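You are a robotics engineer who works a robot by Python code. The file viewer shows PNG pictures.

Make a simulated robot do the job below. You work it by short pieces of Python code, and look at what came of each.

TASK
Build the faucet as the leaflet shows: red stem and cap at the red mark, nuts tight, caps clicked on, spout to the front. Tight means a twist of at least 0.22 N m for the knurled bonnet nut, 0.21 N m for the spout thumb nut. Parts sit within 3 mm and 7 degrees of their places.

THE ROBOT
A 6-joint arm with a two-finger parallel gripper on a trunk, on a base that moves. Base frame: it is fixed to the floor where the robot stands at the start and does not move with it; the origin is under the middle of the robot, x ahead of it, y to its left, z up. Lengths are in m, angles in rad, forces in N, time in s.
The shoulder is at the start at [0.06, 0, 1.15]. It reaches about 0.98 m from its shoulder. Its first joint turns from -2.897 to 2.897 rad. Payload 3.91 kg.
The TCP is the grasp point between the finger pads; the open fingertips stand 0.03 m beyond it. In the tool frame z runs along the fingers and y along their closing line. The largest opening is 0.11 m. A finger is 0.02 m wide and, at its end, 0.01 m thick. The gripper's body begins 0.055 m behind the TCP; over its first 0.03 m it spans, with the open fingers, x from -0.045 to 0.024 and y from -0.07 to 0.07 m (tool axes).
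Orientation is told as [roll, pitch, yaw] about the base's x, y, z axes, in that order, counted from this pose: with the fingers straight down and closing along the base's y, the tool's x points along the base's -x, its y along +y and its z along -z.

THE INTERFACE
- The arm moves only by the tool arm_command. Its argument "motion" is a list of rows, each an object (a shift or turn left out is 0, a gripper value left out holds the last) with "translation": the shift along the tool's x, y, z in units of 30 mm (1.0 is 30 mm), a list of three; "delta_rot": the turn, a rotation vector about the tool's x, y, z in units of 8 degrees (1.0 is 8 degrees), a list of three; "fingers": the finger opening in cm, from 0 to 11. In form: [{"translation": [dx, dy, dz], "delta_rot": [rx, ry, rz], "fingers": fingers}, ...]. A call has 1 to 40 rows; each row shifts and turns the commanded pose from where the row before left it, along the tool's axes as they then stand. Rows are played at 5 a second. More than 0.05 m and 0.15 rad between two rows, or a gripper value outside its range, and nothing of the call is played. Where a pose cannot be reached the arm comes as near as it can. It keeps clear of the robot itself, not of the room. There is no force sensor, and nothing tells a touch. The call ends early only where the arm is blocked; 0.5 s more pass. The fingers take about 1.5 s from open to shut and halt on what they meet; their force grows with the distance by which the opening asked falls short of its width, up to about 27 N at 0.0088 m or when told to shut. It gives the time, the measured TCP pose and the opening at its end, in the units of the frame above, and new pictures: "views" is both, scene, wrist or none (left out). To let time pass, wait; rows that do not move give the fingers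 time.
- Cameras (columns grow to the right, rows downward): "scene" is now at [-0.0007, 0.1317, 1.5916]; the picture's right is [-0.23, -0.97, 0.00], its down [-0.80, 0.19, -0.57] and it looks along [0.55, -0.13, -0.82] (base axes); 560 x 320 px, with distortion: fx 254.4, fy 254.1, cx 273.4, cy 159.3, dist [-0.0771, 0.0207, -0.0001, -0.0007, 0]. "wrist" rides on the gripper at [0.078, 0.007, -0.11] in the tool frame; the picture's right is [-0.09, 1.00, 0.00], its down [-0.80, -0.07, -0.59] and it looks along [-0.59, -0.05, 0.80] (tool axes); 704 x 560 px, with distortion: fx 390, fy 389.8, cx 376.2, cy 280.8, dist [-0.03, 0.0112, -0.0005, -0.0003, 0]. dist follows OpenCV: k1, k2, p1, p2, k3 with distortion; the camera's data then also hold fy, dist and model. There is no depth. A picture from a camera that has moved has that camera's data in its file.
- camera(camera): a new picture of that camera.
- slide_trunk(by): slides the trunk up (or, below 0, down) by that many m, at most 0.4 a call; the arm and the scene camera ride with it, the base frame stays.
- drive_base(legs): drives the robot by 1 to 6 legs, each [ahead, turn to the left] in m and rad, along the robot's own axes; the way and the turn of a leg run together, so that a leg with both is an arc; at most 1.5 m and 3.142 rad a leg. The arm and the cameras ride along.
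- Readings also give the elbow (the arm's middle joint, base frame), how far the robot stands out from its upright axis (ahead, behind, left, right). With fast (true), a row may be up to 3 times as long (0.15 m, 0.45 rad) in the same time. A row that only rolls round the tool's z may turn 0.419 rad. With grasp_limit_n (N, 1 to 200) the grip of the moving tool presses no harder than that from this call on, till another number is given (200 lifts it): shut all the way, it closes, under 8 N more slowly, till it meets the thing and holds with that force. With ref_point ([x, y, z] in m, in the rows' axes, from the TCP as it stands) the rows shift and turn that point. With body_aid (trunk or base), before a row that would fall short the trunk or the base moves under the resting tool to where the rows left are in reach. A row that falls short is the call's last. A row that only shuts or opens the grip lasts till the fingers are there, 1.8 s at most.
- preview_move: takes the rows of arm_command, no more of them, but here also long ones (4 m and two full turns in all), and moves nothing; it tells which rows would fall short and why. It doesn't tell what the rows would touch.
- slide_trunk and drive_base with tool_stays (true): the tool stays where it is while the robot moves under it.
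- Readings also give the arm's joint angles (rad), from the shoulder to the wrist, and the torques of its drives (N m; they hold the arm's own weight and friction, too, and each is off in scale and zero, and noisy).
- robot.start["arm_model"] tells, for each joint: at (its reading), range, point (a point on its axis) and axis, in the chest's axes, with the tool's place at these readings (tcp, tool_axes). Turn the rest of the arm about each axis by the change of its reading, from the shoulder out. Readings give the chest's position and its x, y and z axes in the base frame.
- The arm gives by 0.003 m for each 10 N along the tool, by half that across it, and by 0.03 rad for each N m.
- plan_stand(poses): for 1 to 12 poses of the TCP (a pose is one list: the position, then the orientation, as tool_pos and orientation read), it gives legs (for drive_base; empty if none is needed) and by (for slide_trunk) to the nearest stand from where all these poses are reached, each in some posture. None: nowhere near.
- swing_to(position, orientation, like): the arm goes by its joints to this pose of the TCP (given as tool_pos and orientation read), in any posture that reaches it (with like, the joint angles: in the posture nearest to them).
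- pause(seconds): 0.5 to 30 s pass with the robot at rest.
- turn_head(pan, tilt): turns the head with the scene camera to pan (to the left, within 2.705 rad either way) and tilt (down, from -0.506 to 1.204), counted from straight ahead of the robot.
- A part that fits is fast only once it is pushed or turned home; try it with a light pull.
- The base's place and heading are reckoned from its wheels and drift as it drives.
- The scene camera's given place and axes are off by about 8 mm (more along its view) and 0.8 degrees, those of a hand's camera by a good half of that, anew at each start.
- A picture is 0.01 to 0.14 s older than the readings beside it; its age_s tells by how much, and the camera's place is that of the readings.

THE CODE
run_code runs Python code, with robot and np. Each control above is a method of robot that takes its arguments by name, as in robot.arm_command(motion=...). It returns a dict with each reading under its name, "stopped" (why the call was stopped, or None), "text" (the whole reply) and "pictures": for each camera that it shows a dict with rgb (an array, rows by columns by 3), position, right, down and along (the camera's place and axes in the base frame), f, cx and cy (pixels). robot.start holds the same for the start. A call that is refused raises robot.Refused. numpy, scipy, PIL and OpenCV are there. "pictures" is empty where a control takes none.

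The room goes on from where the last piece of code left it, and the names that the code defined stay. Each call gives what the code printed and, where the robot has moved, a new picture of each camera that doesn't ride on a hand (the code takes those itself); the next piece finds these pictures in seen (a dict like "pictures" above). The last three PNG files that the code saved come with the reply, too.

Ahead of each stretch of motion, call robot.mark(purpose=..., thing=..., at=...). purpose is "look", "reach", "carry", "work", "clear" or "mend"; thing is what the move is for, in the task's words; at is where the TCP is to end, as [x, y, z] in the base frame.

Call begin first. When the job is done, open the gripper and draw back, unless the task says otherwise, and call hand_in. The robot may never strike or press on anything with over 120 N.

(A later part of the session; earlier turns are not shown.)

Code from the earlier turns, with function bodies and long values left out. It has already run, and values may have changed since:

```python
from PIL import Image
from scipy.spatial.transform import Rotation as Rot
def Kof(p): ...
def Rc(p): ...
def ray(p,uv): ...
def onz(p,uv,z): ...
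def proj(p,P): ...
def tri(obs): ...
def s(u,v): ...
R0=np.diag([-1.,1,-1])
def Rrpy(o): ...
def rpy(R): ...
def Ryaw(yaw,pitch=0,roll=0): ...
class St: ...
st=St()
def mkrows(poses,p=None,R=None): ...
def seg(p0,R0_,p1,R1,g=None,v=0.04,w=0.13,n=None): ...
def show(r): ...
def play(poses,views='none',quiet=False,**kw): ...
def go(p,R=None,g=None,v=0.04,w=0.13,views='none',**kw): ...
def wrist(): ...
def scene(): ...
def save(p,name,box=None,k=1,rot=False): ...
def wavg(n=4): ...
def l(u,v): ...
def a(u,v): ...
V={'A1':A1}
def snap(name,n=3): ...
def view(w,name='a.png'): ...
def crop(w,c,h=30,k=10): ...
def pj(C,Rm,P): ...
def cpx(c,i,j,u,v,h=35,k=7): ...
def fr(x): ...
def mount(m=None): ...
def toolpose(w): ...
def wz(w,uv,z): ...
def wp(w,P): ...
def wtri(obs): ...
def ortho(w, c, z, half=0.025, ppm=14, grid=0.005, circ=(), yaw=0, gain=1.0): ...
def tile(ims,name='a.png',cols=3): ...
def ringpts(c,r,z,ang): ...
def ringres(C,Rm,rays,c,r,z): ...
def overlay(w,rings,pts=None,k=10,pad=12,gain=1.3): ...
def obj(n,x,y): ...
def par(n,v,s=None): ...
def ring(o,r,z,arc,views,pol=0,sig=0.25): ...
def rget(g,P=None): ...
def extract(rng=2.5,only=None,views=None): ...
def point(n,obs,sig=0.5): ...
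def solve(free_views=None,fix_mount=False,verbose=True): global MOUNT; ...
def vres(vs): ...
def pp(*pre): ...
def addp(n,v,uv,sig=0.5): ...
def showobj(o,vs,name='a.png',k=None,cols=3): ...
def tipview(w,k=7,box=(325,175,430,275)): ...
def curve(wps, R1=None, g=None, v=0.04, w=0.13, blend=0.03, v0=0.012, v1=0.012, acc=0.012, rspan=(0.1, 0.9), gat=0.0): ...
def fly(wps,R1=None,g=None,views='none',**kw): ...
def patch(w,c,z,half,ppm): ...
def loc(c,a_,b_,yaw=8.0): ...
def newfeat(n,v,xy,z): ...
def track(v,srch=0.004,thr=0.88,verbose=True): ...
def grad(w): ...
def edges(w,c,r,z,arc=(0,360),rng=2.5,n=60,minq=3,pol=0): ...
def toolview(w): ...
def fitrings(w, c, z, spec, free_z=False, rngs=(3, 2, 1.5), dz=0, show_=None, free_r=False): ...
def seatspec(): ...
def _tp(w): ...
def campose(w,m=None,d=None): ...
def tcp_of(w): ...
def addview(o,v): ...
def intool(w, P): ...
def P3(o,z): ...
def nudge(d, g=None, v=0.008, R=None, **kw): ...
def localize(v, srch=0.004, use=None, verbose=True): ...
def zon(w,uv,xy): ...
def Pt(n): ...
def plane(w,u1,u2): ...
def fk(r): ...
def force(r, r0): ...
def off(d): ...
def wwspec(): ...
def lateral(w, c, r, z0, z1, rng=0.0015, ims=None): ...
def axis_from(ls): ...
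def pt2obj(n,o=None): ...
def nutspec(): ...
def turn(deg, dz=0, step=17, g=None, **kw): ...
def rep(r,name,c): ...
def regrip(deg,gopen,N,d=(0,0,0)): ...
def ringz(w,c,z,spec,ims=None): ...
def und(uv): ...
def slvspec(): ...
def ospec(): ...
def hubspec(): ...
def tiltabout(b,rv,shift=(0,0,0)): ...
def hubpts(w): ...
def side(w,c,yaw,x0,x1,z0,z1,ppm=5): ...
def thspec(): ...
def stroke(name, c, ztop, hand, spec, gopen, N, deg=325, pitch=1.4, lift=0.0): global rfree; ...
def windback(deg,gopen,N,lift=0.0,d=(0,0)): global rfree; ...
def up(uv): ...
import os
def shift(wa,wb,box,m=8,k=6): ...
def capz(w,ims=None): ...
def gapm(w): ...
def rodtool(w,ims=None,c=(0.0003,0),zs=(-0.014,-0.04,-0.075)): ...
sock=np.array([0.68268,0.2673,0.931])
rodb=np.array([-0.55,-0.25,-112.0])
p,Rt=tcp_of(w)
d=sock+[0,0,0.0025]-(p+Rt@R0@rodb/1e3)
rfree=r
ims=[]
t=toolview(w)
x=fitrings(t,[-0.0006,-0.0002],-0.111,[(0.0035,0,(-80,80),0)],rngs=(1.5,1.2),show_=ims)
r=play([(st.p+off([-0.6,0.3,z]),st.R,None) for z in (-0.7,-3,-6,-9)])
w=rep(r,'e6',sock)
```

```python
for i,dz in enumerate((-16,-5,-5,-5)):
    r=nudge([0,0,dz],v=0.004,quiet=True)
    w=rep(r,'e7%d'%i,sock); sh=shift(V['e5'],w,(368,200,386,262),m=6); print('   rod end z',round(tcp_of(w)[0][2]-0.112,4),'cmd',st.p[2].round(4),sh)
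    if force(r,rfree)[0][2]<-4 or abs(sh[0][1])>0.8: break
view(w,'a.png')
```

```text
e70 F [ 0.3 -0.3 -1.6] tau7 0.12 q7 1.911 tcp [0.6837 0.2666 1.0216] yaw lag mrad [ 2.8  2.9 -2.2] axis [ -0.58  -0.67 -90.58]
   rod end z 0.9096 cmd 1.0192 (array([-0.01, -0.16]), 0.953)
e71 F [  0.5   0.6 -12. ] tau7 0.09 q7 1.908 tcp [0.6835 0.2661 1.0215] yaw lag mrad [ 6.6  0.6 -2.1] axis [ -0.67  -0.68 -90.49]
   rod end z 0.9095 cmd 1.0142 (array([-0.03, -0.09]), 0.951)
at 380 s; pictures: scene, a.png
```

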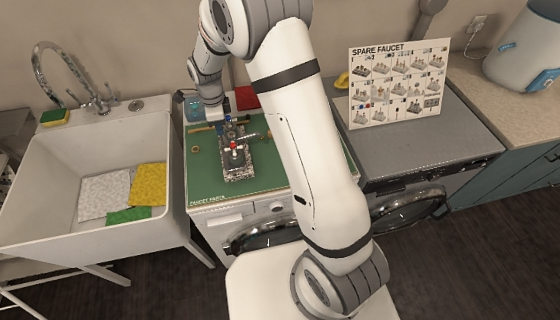

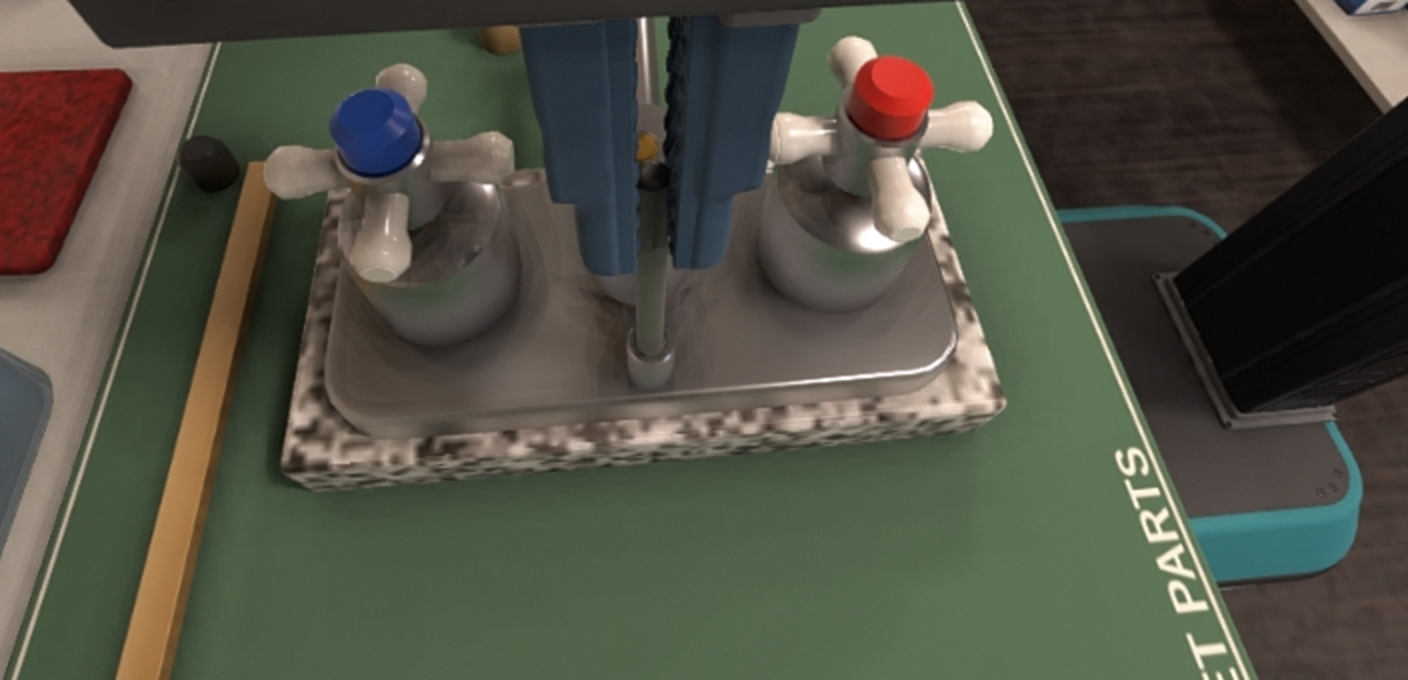

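```python
kn=Pt('knob'); ims=[]
for v in ['tmp','c8','e4']:
    ims.append(ortho(V[v],kn,0.869,0.045,7,grid=0.01,circ=[(kn[0],kn[1],0.0085)],gain=1.4))
tile(ims,'a.png',3)
# closest earlier views of the knob
c_=[]
for v,w_ in V.items():
    if 'd' not in w_: continue
    uv=wp(w_,kn)[0]; C,Rm=campose(w_)
    if 25<uv[0]<680 and 25<uv[1]<310 and (Rm.T@(kn-C))[2]>0.05: c_.append((round(np.linalg.norm(kn-C),3),v,round(np.degrees(np.arctan2(kn[1]-C[1],kn[0]-C[0])))))
c_.sort(); print(c_[:12])
tile([overlay(V[v],[(kn,0.0085,0.862),(kn,0.0085,0.877),(kn,0.005,0.8805)],k=None,pad=10,gain=2.0) for _,v,_ in c_[:6]],'b.png',3)
```

```text
[(np.float64(0.213), 'I1', 22), (np.float64(0.221), 'J4', -62), (np.float64(0.223), 'I9', -62), (np.float64(0.226), 'K6', -61), (np.float64(0.231), 'L2', 7), (np.float64(0.24), 'K2', 4), (np.float64(0.241), 'J1', 4), (np.float64(0.253), 'I7', 1), (np.float64(0.259), 'H7', -50), (np.float64(0.261), 'H6', -50), (np.float64(0.261), 'K5', -48), (np.float64(0.261), 'T1', 58)]
at 380 s; pictures: a.png, b.png
```

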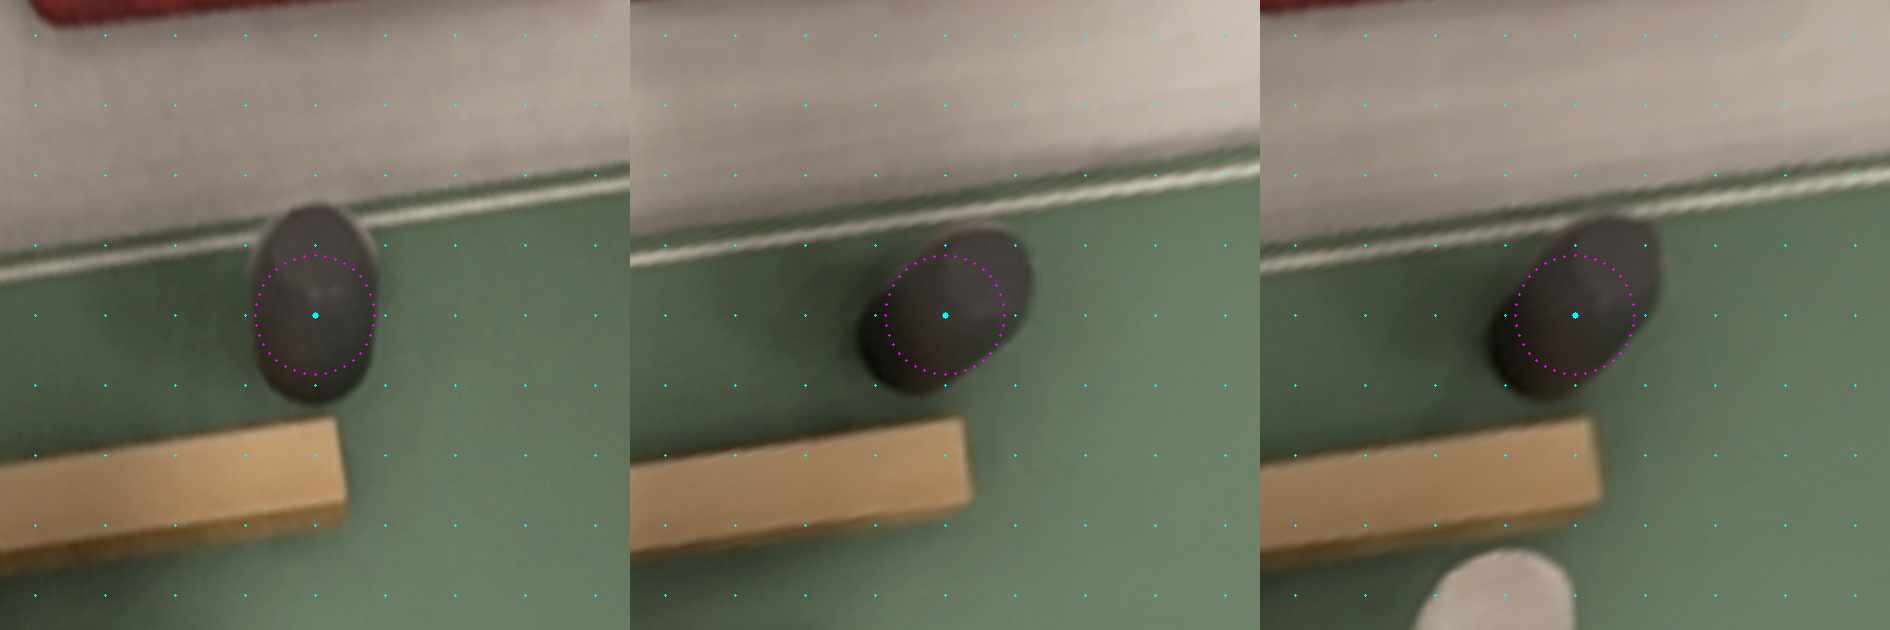

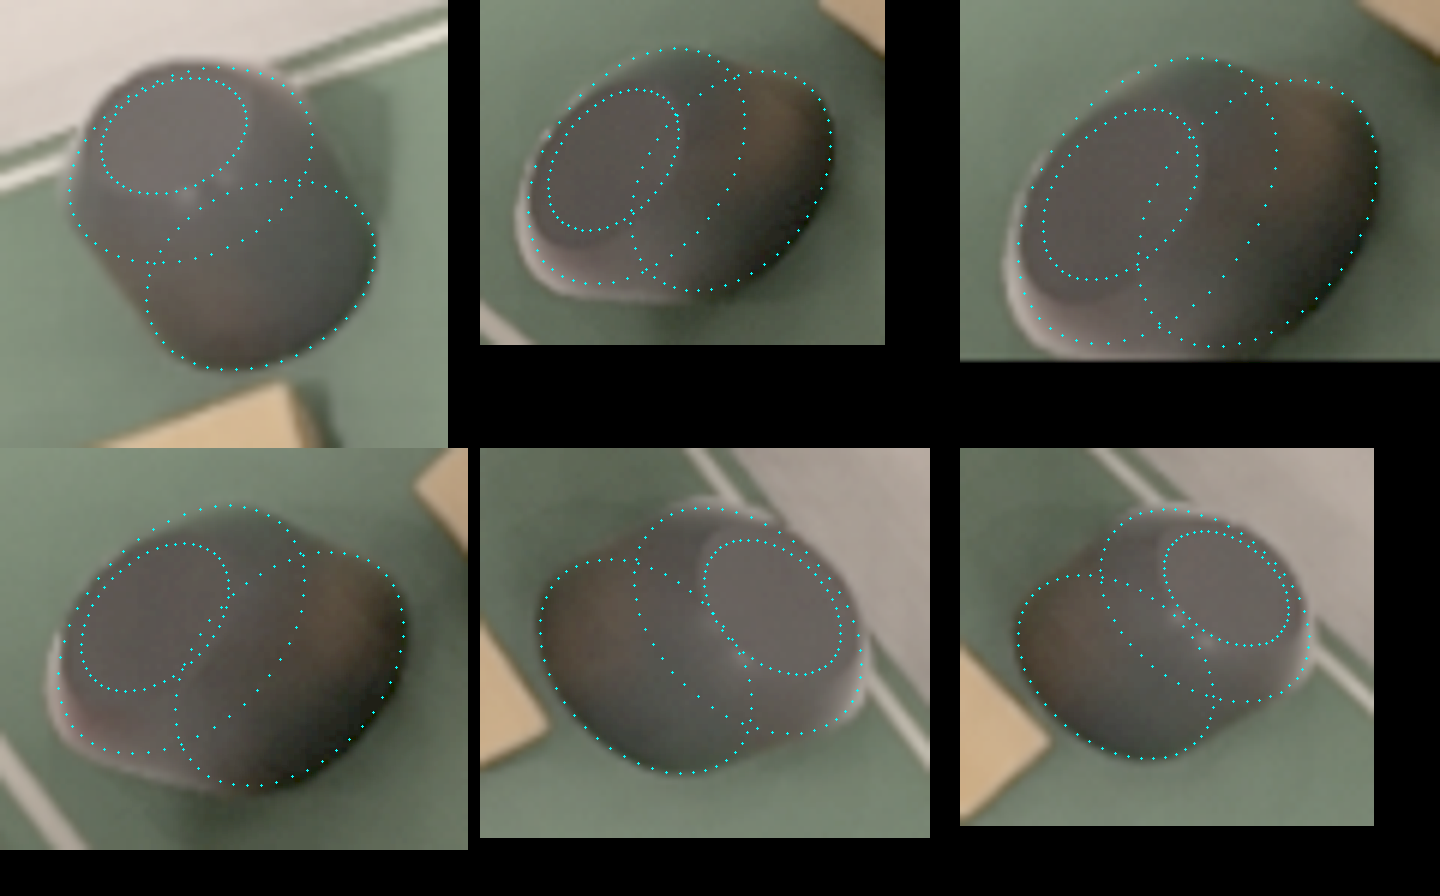

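```python
robot.mark(purpose='clear',thing='lift rod',at=[0.683,0.267,1.065])
play([(st.p+off([0,-0.3,5.3]),st.R,None)],quiet=True)
r=play([(st.p,st.R,3.0)])
w=snap('e8',4); localize('e8'); ims=[]
for z0,z1 in [(0.935,0.945),(0.97,0.98),(1.0,1.01)]:
    l=lateral(w,sock,0.0035,z0,z1,rng=0.0015,ims=ims); print(z0,round(l[2]*1e3,2),round(l[3]*1e3,2))
ims=[]
print(fitrings(w,sock,1.0136,[(0.002,0,(0,360),0)],rngs=(2.5,1.5,1),show_=ims))
ims.append(overlay(w,[(sock,0.002,1.0136),(sock,0.0035,1.012),(sock,0.0041,0.931)],k=8,pad=14)); tile(ims,'a.png')
```

```text
t 381.5 pos [0.6831, 0.2668, 1.0213] rpy [ -0.23   0.23 -81.36] w 0.0297 stop None err mm [ 0.1 -1.2  1.8]
e8 patches 7 rms 0.94 | e8 fit-cam [ 0.5 -0.9  0.1] [-0.3  0.5  0. ] fit-read [ 0.8 -0.2 -0.1] fit-cmd [ 0.9 -1.4  1.7] [ 3.1  3.1 -2.5]
0.935 3.45 0.35
0.97 3.0 0.45
1.0 3.37 0.52
(array([0.6828, 0.2668, 1.0136]), 0.51, 58)
at 382 s; pictures: scene, a.png
```

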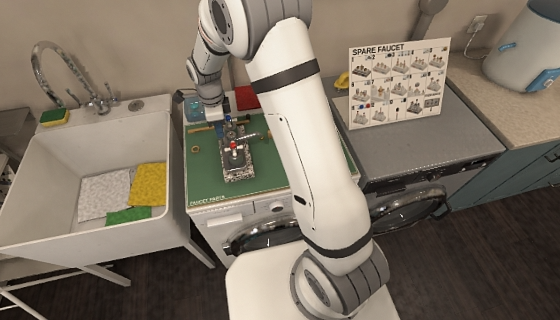

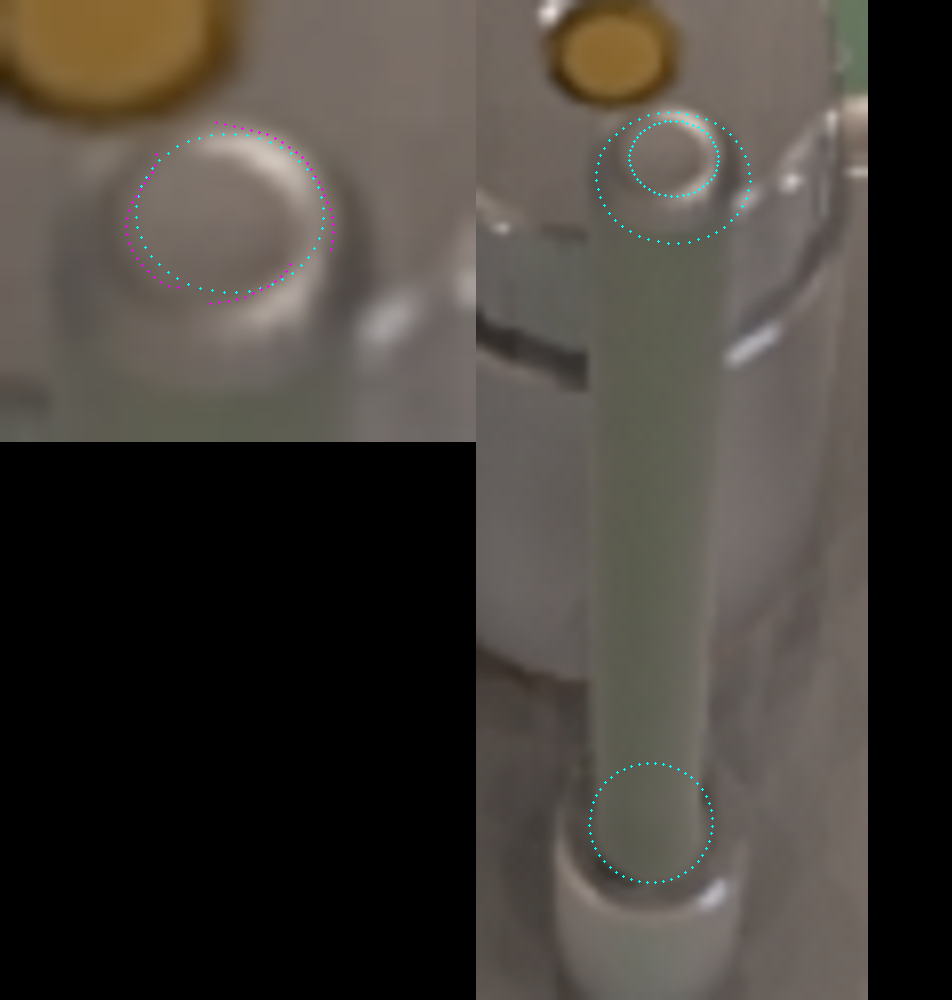

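```python
robot.mark(purpose='reach',thing='knob',at=[kn[0],kn[1],0.896])
tgt=np.array([kn[0]+0.0003,kn[1]+0.0015,0.931])
ps=curve([[st.p[0],st.p[1],1.085],[tgt[0],tgt[1],1.04],tgt],Ryaw(0),None,v=0.04,w=0.14,blend=0.032,v0=0.008,v1=0.008,acc=0.01,rspan=(0.14,0.78))
for p_,R_,g_ in ps: print(p_.round(4),round(np.degrees(Rot.from_matrix(R_@Ryaw(0).T).as_rotvec()[2]),1))
assert all(p_[2]>1.052 or np.linalg.norm(p_[:2]-st.p[:2])<0.001 or np.linalg.norm(p_[:2]-st.p[:2])>0.06 for p_,_,_ in ps)
r=play(ps); rfree=r
w=snap('f1',4); localize('f1'); ims=[]
xk=fitrings(w,kn,0.862,[(0.0087,0,(-75,75),0)],free_r=True,show_=ims); print(xk,intool(w,xk[0][:3]))
xk2=fitrings(w,kn,0.8807,[(0.0057,0,(0,360),0)],free_r=True,show_=ims,rngs=(2,1.5,1)); print(xk2,intool(w,xk2[0][:3]))
ims.append(overlay(w,[(kn,0.0087,0.862),(kn,0.0087,0.876)],k=None,pad=8,gain=2.2))
view(w,'a.png'); tile(ims,'b.png')
```

```text
[0.683  0.268  1.0326] -81.2
[0.6831 0.268  1.0555] -81.2
[0.6932 0.2634 1.0772] -76.9
[0.713  0.2545 1.0776] -68.9
[0.7328 0.2456 1.0727] -61.0
[0.7525 0.2367 1.0678] -53.1
[0.7722 0.2278 1.063 ] -45.2
[0.7919 0.2189 1.0581] -37.2
[0.8117 0.21   1.0532] -29.3
[0.8314 0.2011 1.0484] -21.4
[0.8504 0.1926 1.0412] -13.5
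[0.8629 0.1869 1.0243] -5.5
[0.8653 0.1858 0.9975] 0.0
[0.8653 0.1858 0.9656] 0.0
[0.8653 0.1858 0.9434] 0.0
[0.8653 0.1858 0.931 ] 0.0
t 385.1 pos [0.8644, 0.1847, 0.9319] rpy [ 0.17  0.11 -0.06] w 0.0297 stop None err mm [-0.9 -1.1  0.9]
f1 patches 1 rms 0.15 | f1 fit-cam [-0.1 -0.3 -0.1] [-0.   0.3 -0.1] fit-read [ 0.7 -1.3 -0.1] fit-cmd [-0.2 -2.5  0.8] [ 2.6  1.5 -0.4]
(array([0.8654, 0.1843, 0.862 , 0.0002]), 0.06, 30) [  0.36   0.75 -69.79]
(array([0.8657, 0.1843, 0.8807, 0.0003]), 0.3, 45) [  0.72   0.83 -51.09]
at 385 s; pictures: scene, a.png, b.png
```

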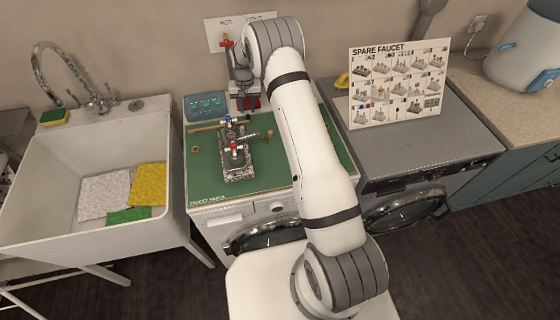

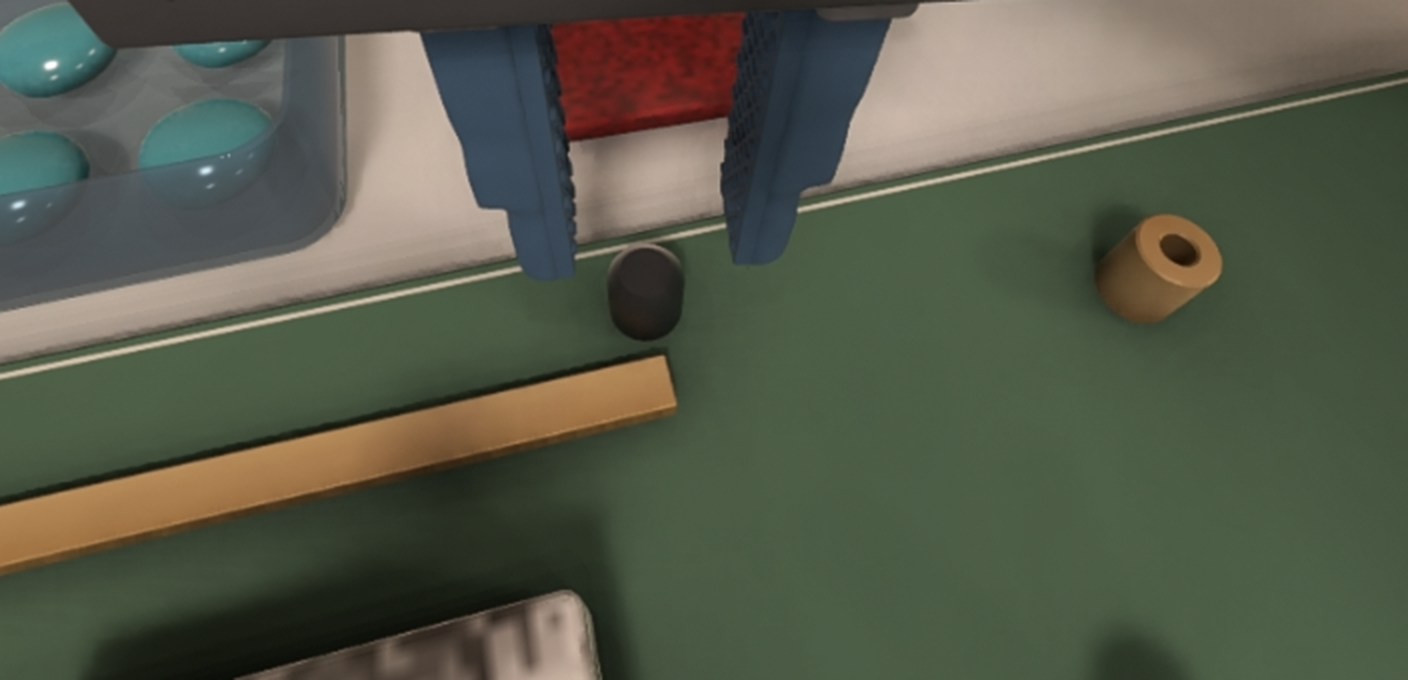

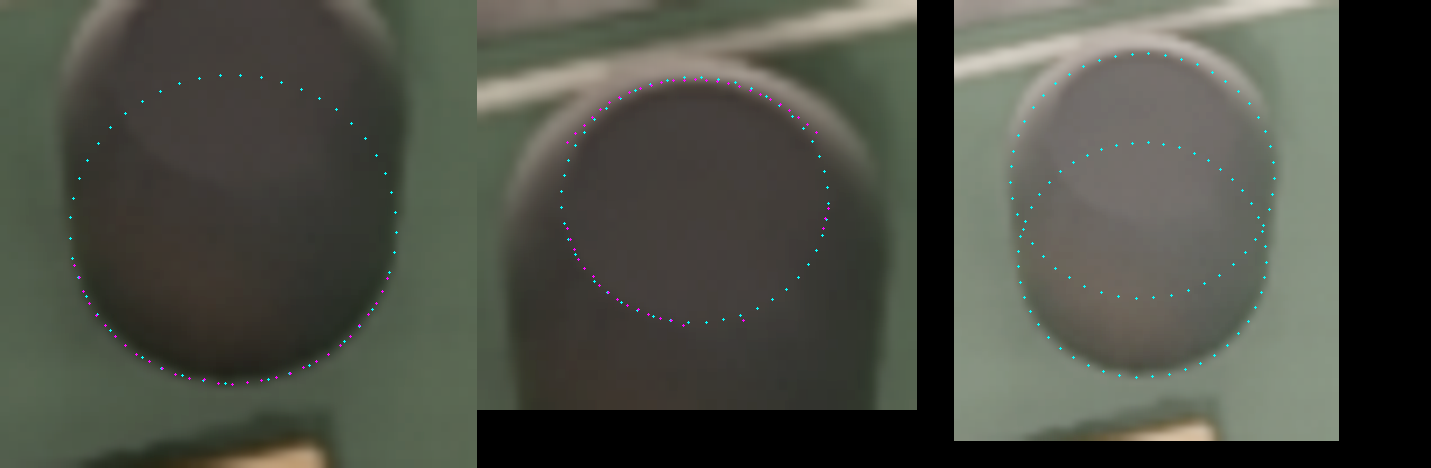

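```python
r=fly([st.p+off([0.3,0.55,-35.0])],v=0.016,v0=0.008,v1=0.004,acc=0.004)
print(force(r,rfree)[0])
w=snap('f2',3); localize('f2',verbose=False); ims=[]; p,_=tcp_of(w); zk=0.862-p[2]; print('foot z in tool',zk)
knspec=[(0.009,0,(-70,70),0)]
x=fitrings(toolview(w),[0.0,0],zk,knspec,show_=ims,rngs=(3,1.5,1.2)); print(x[0]*1e3,x[1:])
assert abs(x[0][0])<0.002 and abs(x[0][1])<0.002 and abs(force(r,rfree)[0][2])<4
r=play([(st.p,st.R,0)],grasp_limit_n=27)
w=snap('f3',3)
x=fitrings(toolview(w),x[0][:2],zk,[(0.009,0,(-50,50),0)],show_=ims,rngs=(3,1.5,1.2)); print(x[0]*1e3,x[1:])
ims+=[tipview(V['f2'],6),tipview(w,6)]; tile(ims,'a.png',2)
```

```text
t 386.4 pos [0.8655, 0.1844, 0.8959] rpy [ 0.17  0.   -0.06] w 0.0297 stop None err mm [-0.1 -2.  -0.1]
[-0.4  0.1  0.1]
foot z in tool -0.03451330412507525
[ -0.6582   0.5742 -34.5133] (0.1, 28)
t 387.1 pos [0.8664, 0.1835, 0.8959] rpy [ 0.17  0.   -0.06] w 0.0169 stop None err mm [ 0.8 -2.9 -0.1]
[ -0.1576  -0.2966 -34.5133] (0.09, 20)
at 387 s; pictures: scene, a.png
```

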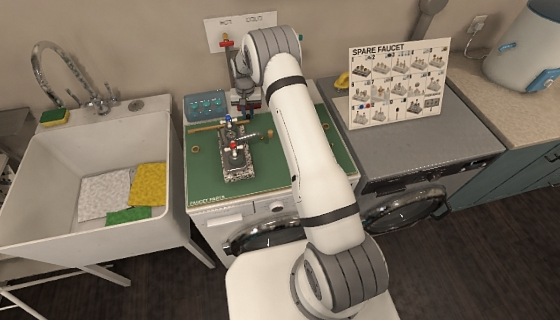

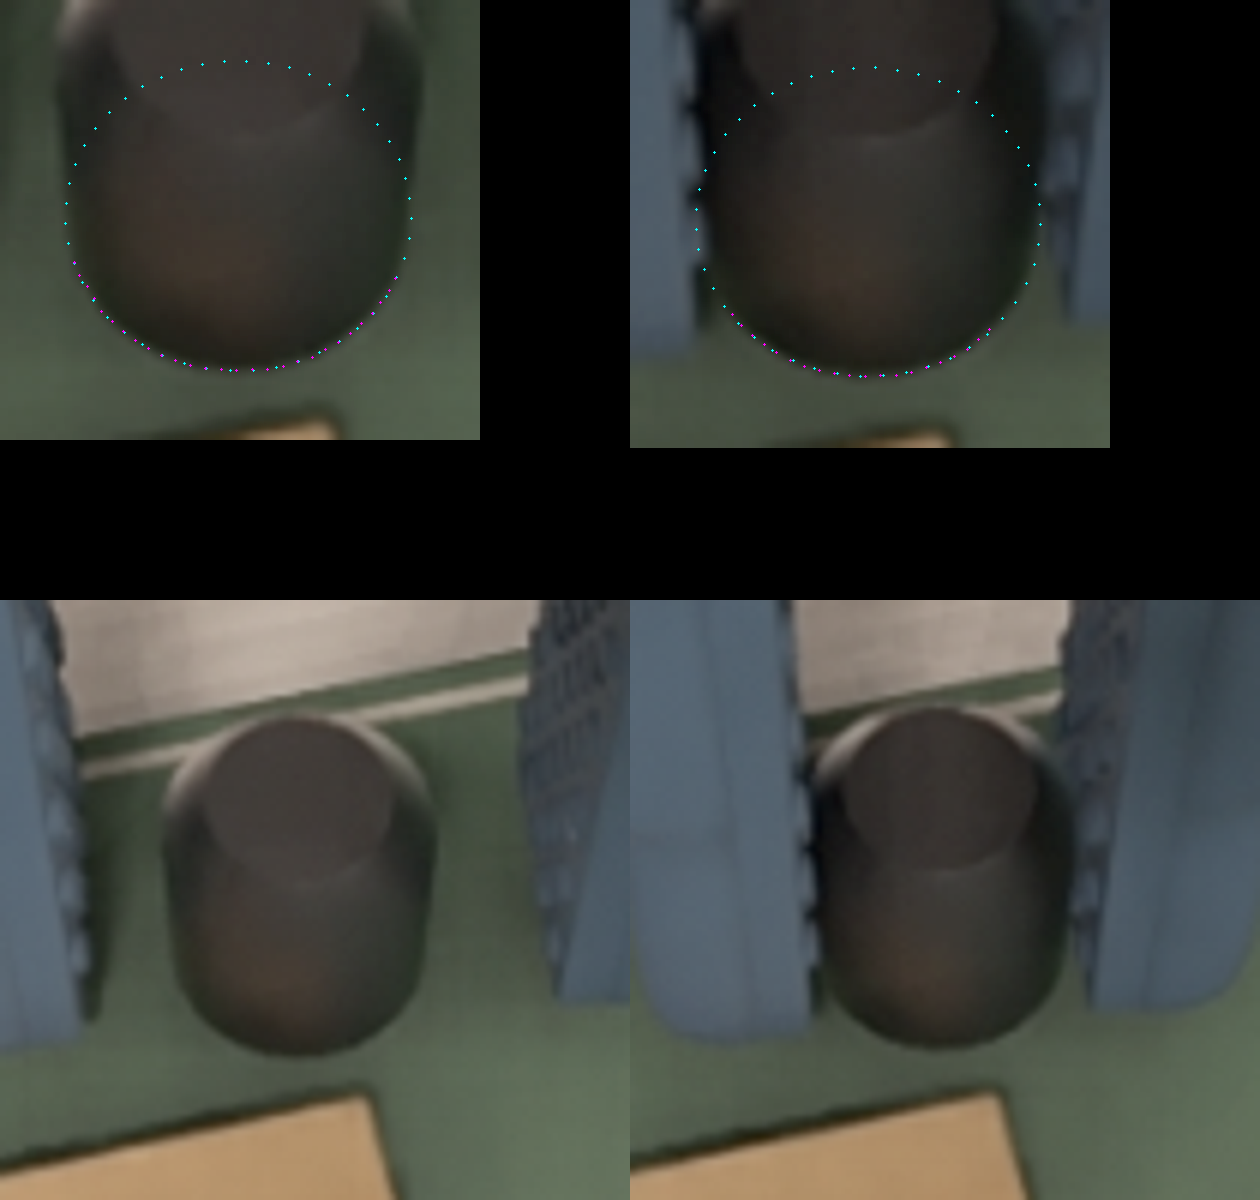

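```python
knb=np.array([-0.16,-0.3,-34.5]); rodT=np.array([0.6831,0.2670,1.0136])
robot.mark(purpose='carry',thing='knob',at=[0.683,0.267,1.04])
tgt=np.r_[rodT[:2],1.072]-off([knb[0],knb[1],0])+[0.0,0.002,0]
ps=curve([[st.p[0],st.p[1],1.085],tgt],v=0.04,blend=0.06,v0=0.008,v1=0.005,acc=0.008)
for p_,R_,g_ in ps: print(p_.round(4))
r=play(ps); rfree=r
w=snap('f4',4); localize('f4'); ims=[]
def knz(w,ims=None):
    x=fitrings(toolview(w),knb[:2]/1e3,knb[2]/1e3,[(0.009,0,(-50,50),0)],rngs=(2.5,1.5,1.2),show_=ims); return (x[0]*1e3).round(2),x[1]
print(knz(w),intool(w,rodT))
for z0,z1 in [(0.935,0.945),(0.97,0.98),(1.0,1.008)]:
    ls=[lateral(V[v],sock,0.0035,z0,z1,rng=0.0015,ims=ims) for v in ('e8','f4')]; print(z0,[(round(l[2]*1e3,2),round(l[3]*1e3,2)) for l in ls],axis_from(ls))
view(w,'a.png'); tile([overlay(w,[(rodT,0.002,1.0136),(rodT,0.0035,1.012),(sock,0.0041,0.931)],k=9,pad=20),np.vstack(ims)],'b.png')
```

```text
[0.8656 0.1864 0.9079]
[0.8656 0.1864 0.9274]
[0.8656 0.1864 0.9545]
[0.8656 0.1864 0.9892]
[0.8655 0.1865 1.0282]
[0.8554 0.191  1.0648]
[0.8242 0.2052 1.0809]
[0.7888 0.2213 1.0795]
[0.7544 0.2369 1.0771]
[0.7263 0.2497 1.0751]
[0.705  0.2594 1.0736]
[0.6907 0.2659 1.0725]
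[0.6833 0.2693 1.072 ]
t 390.1 pos [0.6834, 0.2657, 1.0721] rpy [ 0.17  0.   -0.06] w 0.0169 stop None err mm [ 0.1 -3.6  0.1]
f4 patches 7 rms 0.55 | f4 fit-cam [0.3 0.2 0.4] [0.  0.2 0.2] fit-read [0.1 1.2 0.4] fit-cmd [ 0.2 -2.4  0.5] [ 4.1 -0.6 -0.4]
(array([ -0.17,  -0.25, -34.5 ]), 0.18) [ -0.43  -0.15 -58.94]
0.935 [(np.float64(3.45), np.float64(0.35)), (np.float64(4.07), np.float64(0.82))] [0.683  0.2681]
0.97 [(np.float64(3.0), np.float64(0.45)), (np.float64(3.5), np.float64(0.05))] [0.6831 0.2673]
1.0 [(np.float64(3.37), np.float64(0.57)), (np.float64(3.47), np.float64(-0.03))] [0.6833 0.2672]
at 390 s; pictures: scene, a.png, b.png
```

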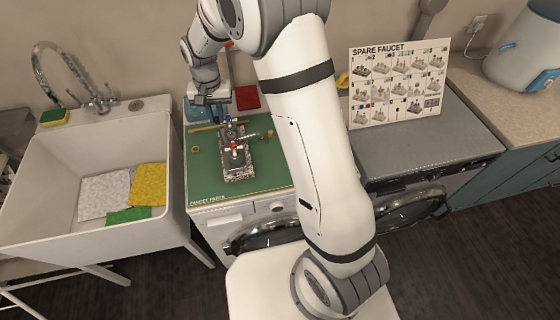

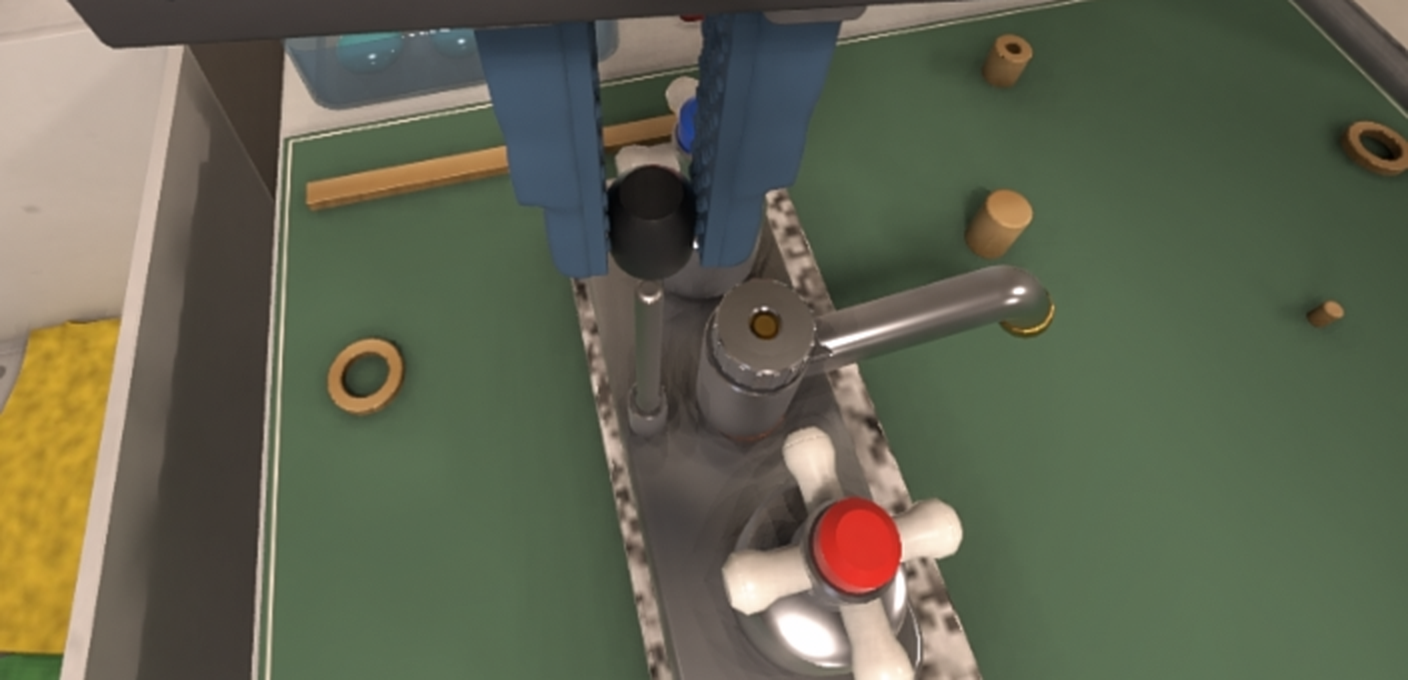

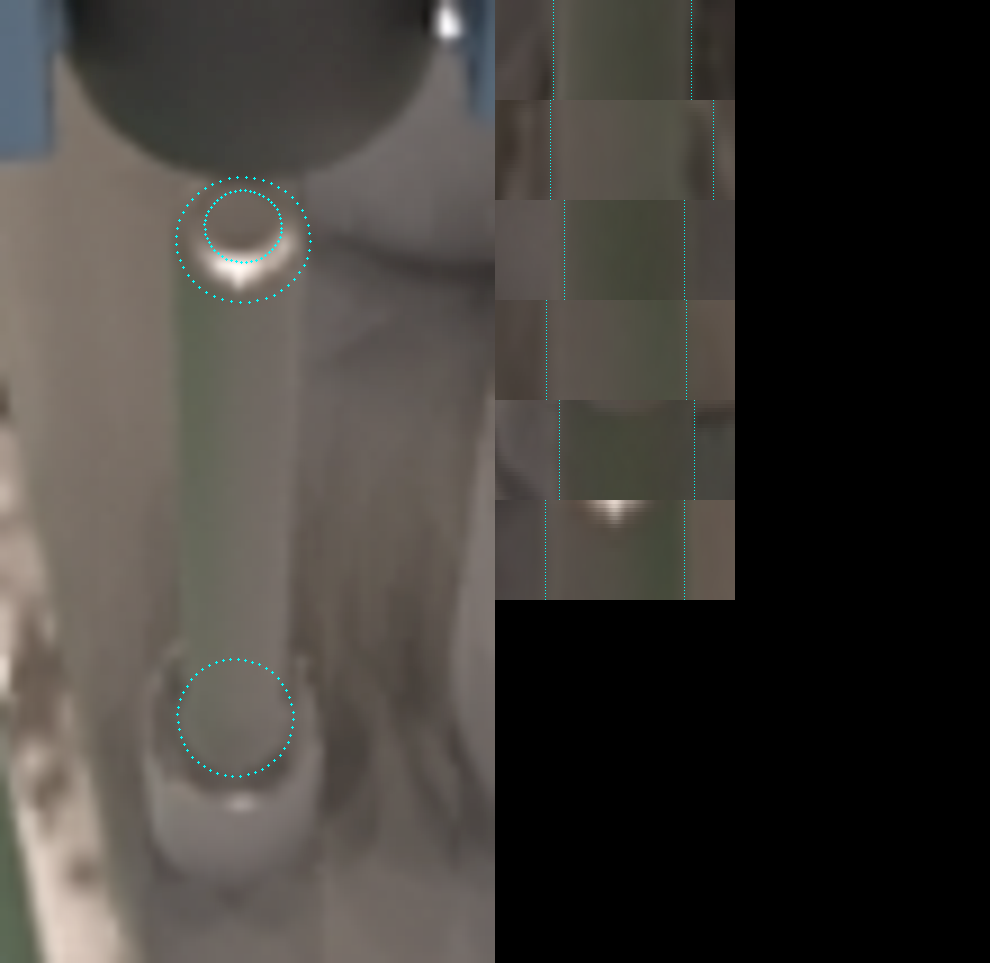

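```python
rodT=np.array([0.6834,0.2672,1.0136])
w=V['f4']; p,Rt=tcp_of(w); d=rodT+[0,0,0.002]-(p+Rt@R0@knb/1e3); print(d*1e3)
r=fly([st.p+d],v=0.012,v0=0.006,v1=0.003,acc=0.003); rfree=r
w=rep(r,'f5',rodT); print(knz(w)); ims=[]
for z0,z1 in [(0.97,0.98),(0.985,0.995)]:
    l=lateral(w,rodT,0.0035,z0,z1,rng=0.0015,ims=ims); print(z0,round(l[2]*1e3,2),round(l[3]*1e3,2))
tile([tipview(w,7,(325,130,430,275))],'a.png')
```

```text
[  0.0486   0.4506 -22.4404]
t 391.2 pos [0.6835, 0.2673, 1.0521] rpy [ 0.17  0.   -0.06] w 0.0169 stop None err mm [ 0.2 -2.5  2.5]
f5 F [0. 0. 0.] tau7 0.07 q7 0.497 tcp [0.6833 0.2682 1.051 ] yaw lag mrad [ 3.7  0.9 -1. ] axis [  0.1   -1.18 -37.42]
(array([ -0.17,  -0.26, -34.5 ]), 0.12)
0.97 3.52 0.32
0.985 3.25 0.6
at 391 s; pictures: scene, a.png
```

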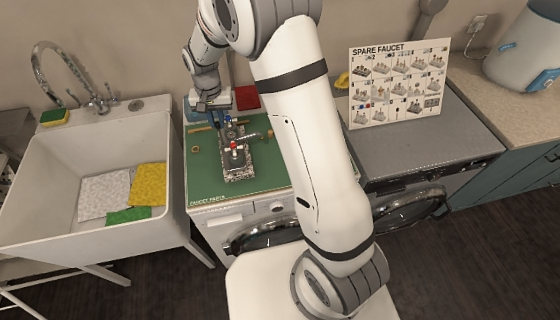

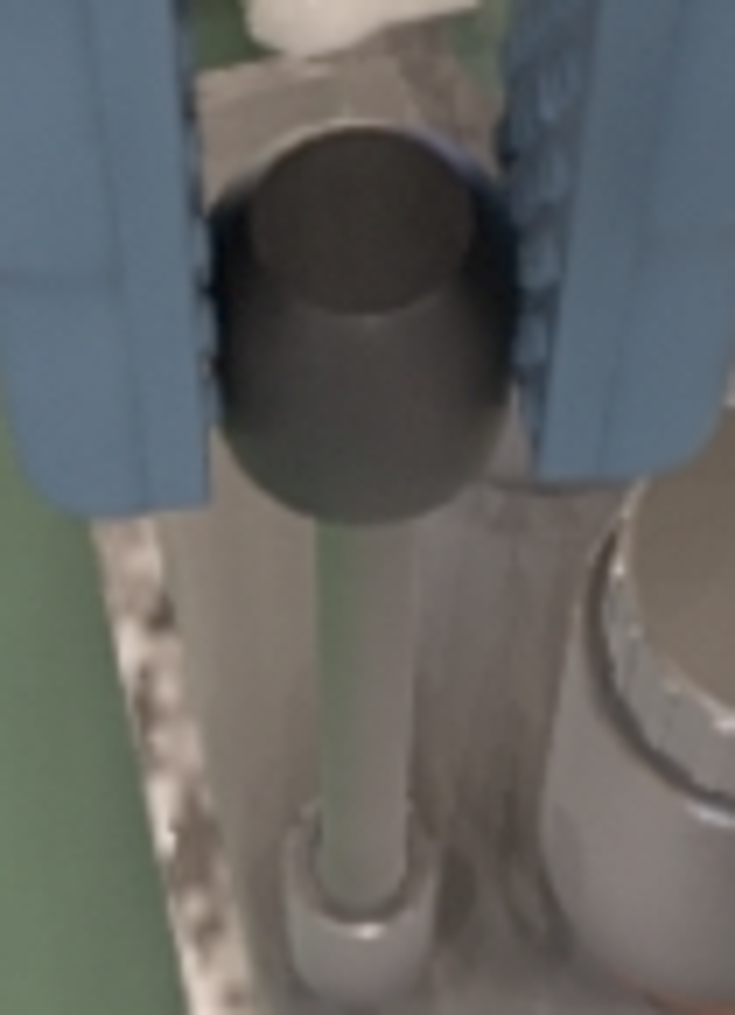

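```python
robot.mark(purpose='work',thing='knob',at=[0.6833,0.2673,1.036])
r=play([(st.p+off([0.2,-0.6,z]),st.R,None) for z in (-1,-3.5,-6.5,-9)])
w=rep(r,'f6',rodT); print(knz(w),'depth',round((1.0136-(tcp_of(w)[0][2]-0.0345))*1e3,1)); ims=[tipview(w,5,(325,130,430,275))]
for i in range(3):
    if force(r,rfree)[0][2]<-3.5: break
    r=nudge([0,0,-4.5],v=0.003,quiet=True)
    w=rep(r,'f7%d'%i,rodT); print(knz(w),'depth',round((1.0136-(tcp_of(w)[0][2]-0.0345))*1e3,1),'cmd',st.p[2].round(4)); ims.append(tipview(w,5,(325,130,430,275)))
tile(ims[-3:],'a.png')
```

```text
t 392.1 pos [0.684, 0.2679, 1.0426] rpy [ 0.17  0.   -0.06] w 0.0169 stop None err mm [ 0.5 -1.3  2. ]
f6 F [ 0.1  0.1 -3.6] tau7 0.04 q7 0.496 tcp [0.6837 0.2672 1.0425] yaw lag mrad [ 3.8  0.4 -0.3] axis [ -0.28  -0.11 -28.9 ]
(array([ -0.17,  -0.26, -34.5 ]), 0.11) depth 5.6
at 392 s; pictures: scene, a.png
```

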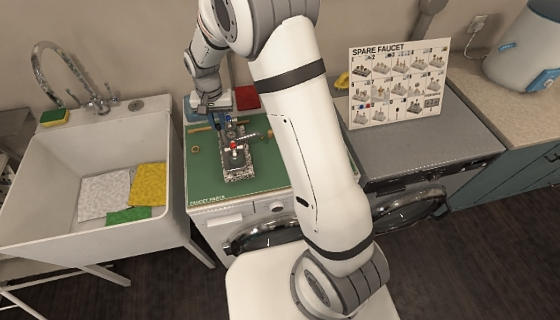

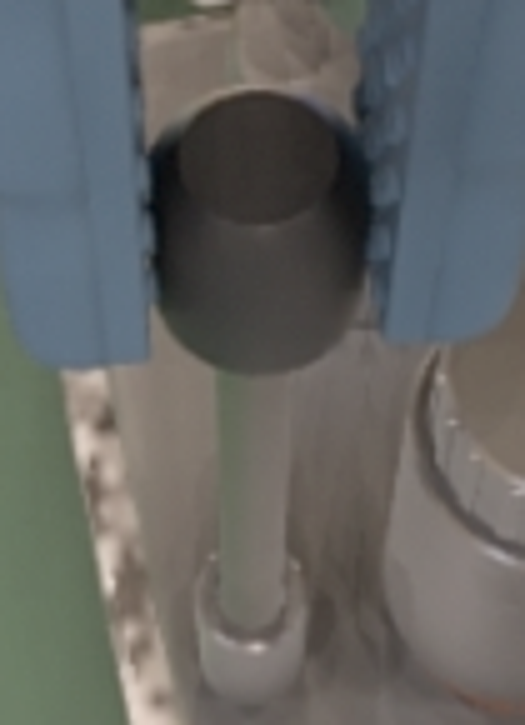

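```python
ims=[]
for i in range(5):
    r=nudge([0,0,-4.5],v=0.003,quiet=True)
    w=rep(r,'f7%d'%i,rodT); print('   ',knz(w),'depth',round((1.0136-(tcp_of(w)[0][2]-0.0345))*1e3,1),'cmd',st.p[2].round(4)); ims.append(tipview(w,5,(325,130,430,275)))
    if force(r,rfree)[0][2]<-16 or abs(knz(w)[0][0]+0.17)>0.6: break
tile(ims[-3:],'a.png')
```

```text
f70 F [  0.2  -0.2 -10.7] tau7 0.12 q7 0.492 tcp [0.6833 0.2669 1.0416] yaw lag mrad [ 7.3 -1.1  1.3] axis [  0.07   0.13 -27.98]
    (array([ -0.13,  -0.22, -34.5 ]), 0.12) depth 6.5 cmd 1.0361
f71 F [  0.6  -0.3 -18.4] tau7 0.08 q7 0.492 tcp [0.6834 0.2667 1.0416] yaw lag mrad [ 8.  -3.9  0.4] axis [ -0.12   0.27 -27.97]
    (array([ -0.08,  -0.2 , -34.5 ]), 0.09) depth 6.5 cmd 1.0316
at 394 s; pictures: scene, a.png
```

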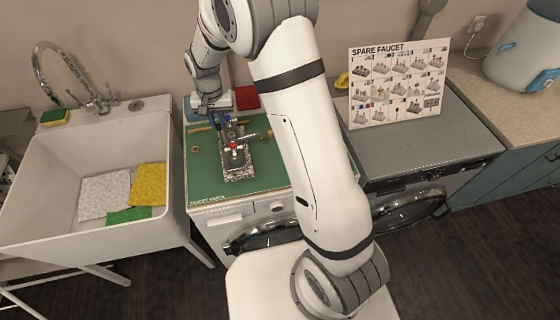

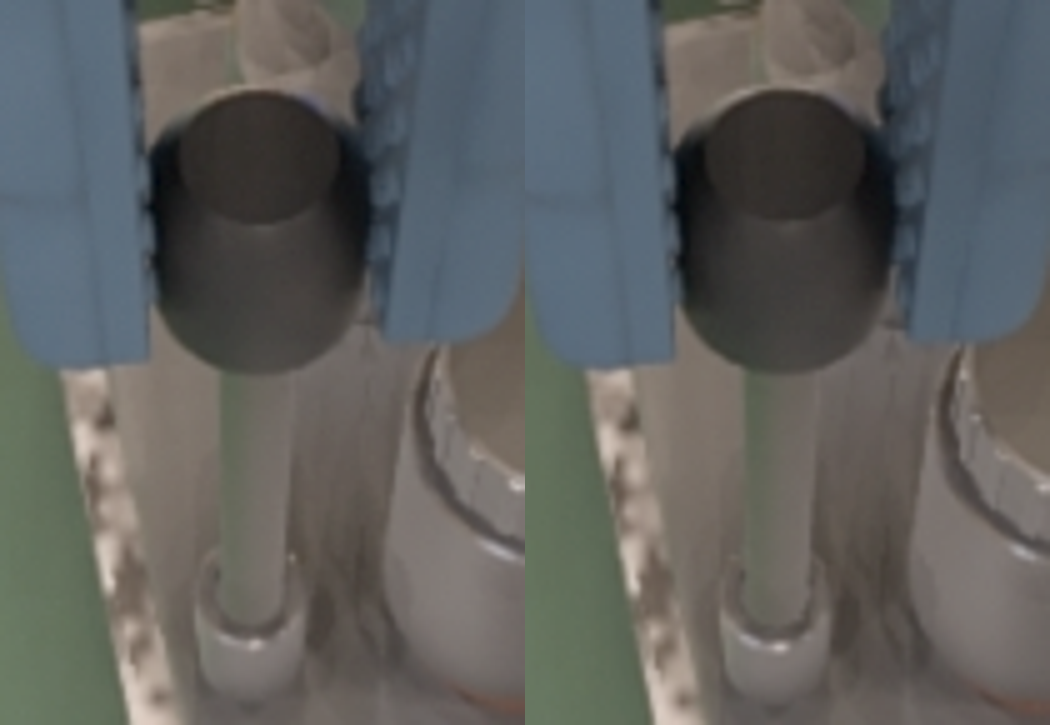

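```python
r=nudge([0,0,13.5],v=0.005)
w=rep(r,'f8',rodT); print('   ',knz(w),'lift',round((tcp_of(w)[0][2]-1.0416)*1e3,1))
tile([tipview(V[v],7,(335,130,420,275)) for v in ('f5','f71','f8')],'a.png')
im=Image.open('l1.png'); tile([im.crop((700,860,1000,1070)).resize((1500,1050),Image.BICUBIC)],'b.png')
print(os.listdir('pics')[:10],len(os.listdir('pics')))
```

```text
t 394.6 pos [0.6839, 0.2671, 1.046] rpy [ 0.23  0.06 -0.06] w 0.0169 stop None err mm [ 0.4 -2.1  0.9]
f8 F [-0.6  0.3  0.2] tau7 0.13 q7 0.496 tcp [0.6835 0.2669 1.0465] yaw lag mrad [ 4.4  0.6 -0.9] axis [ -0.08   0.16 -32.89]
    (array([ -0.08,  -0.11, -34.5 ]), 0.12) lift 4.9
['024_wrist.json', '115_wrist.png', '516_wrist.png', '220_scene.json', '136_wrist.png', '001_scene.png', '103_wrist.json', '585_wrist.png', '090_scene.png', '768_wrist.json'] 1158
at 395 s; pictures: scene, a.png, b.png
```

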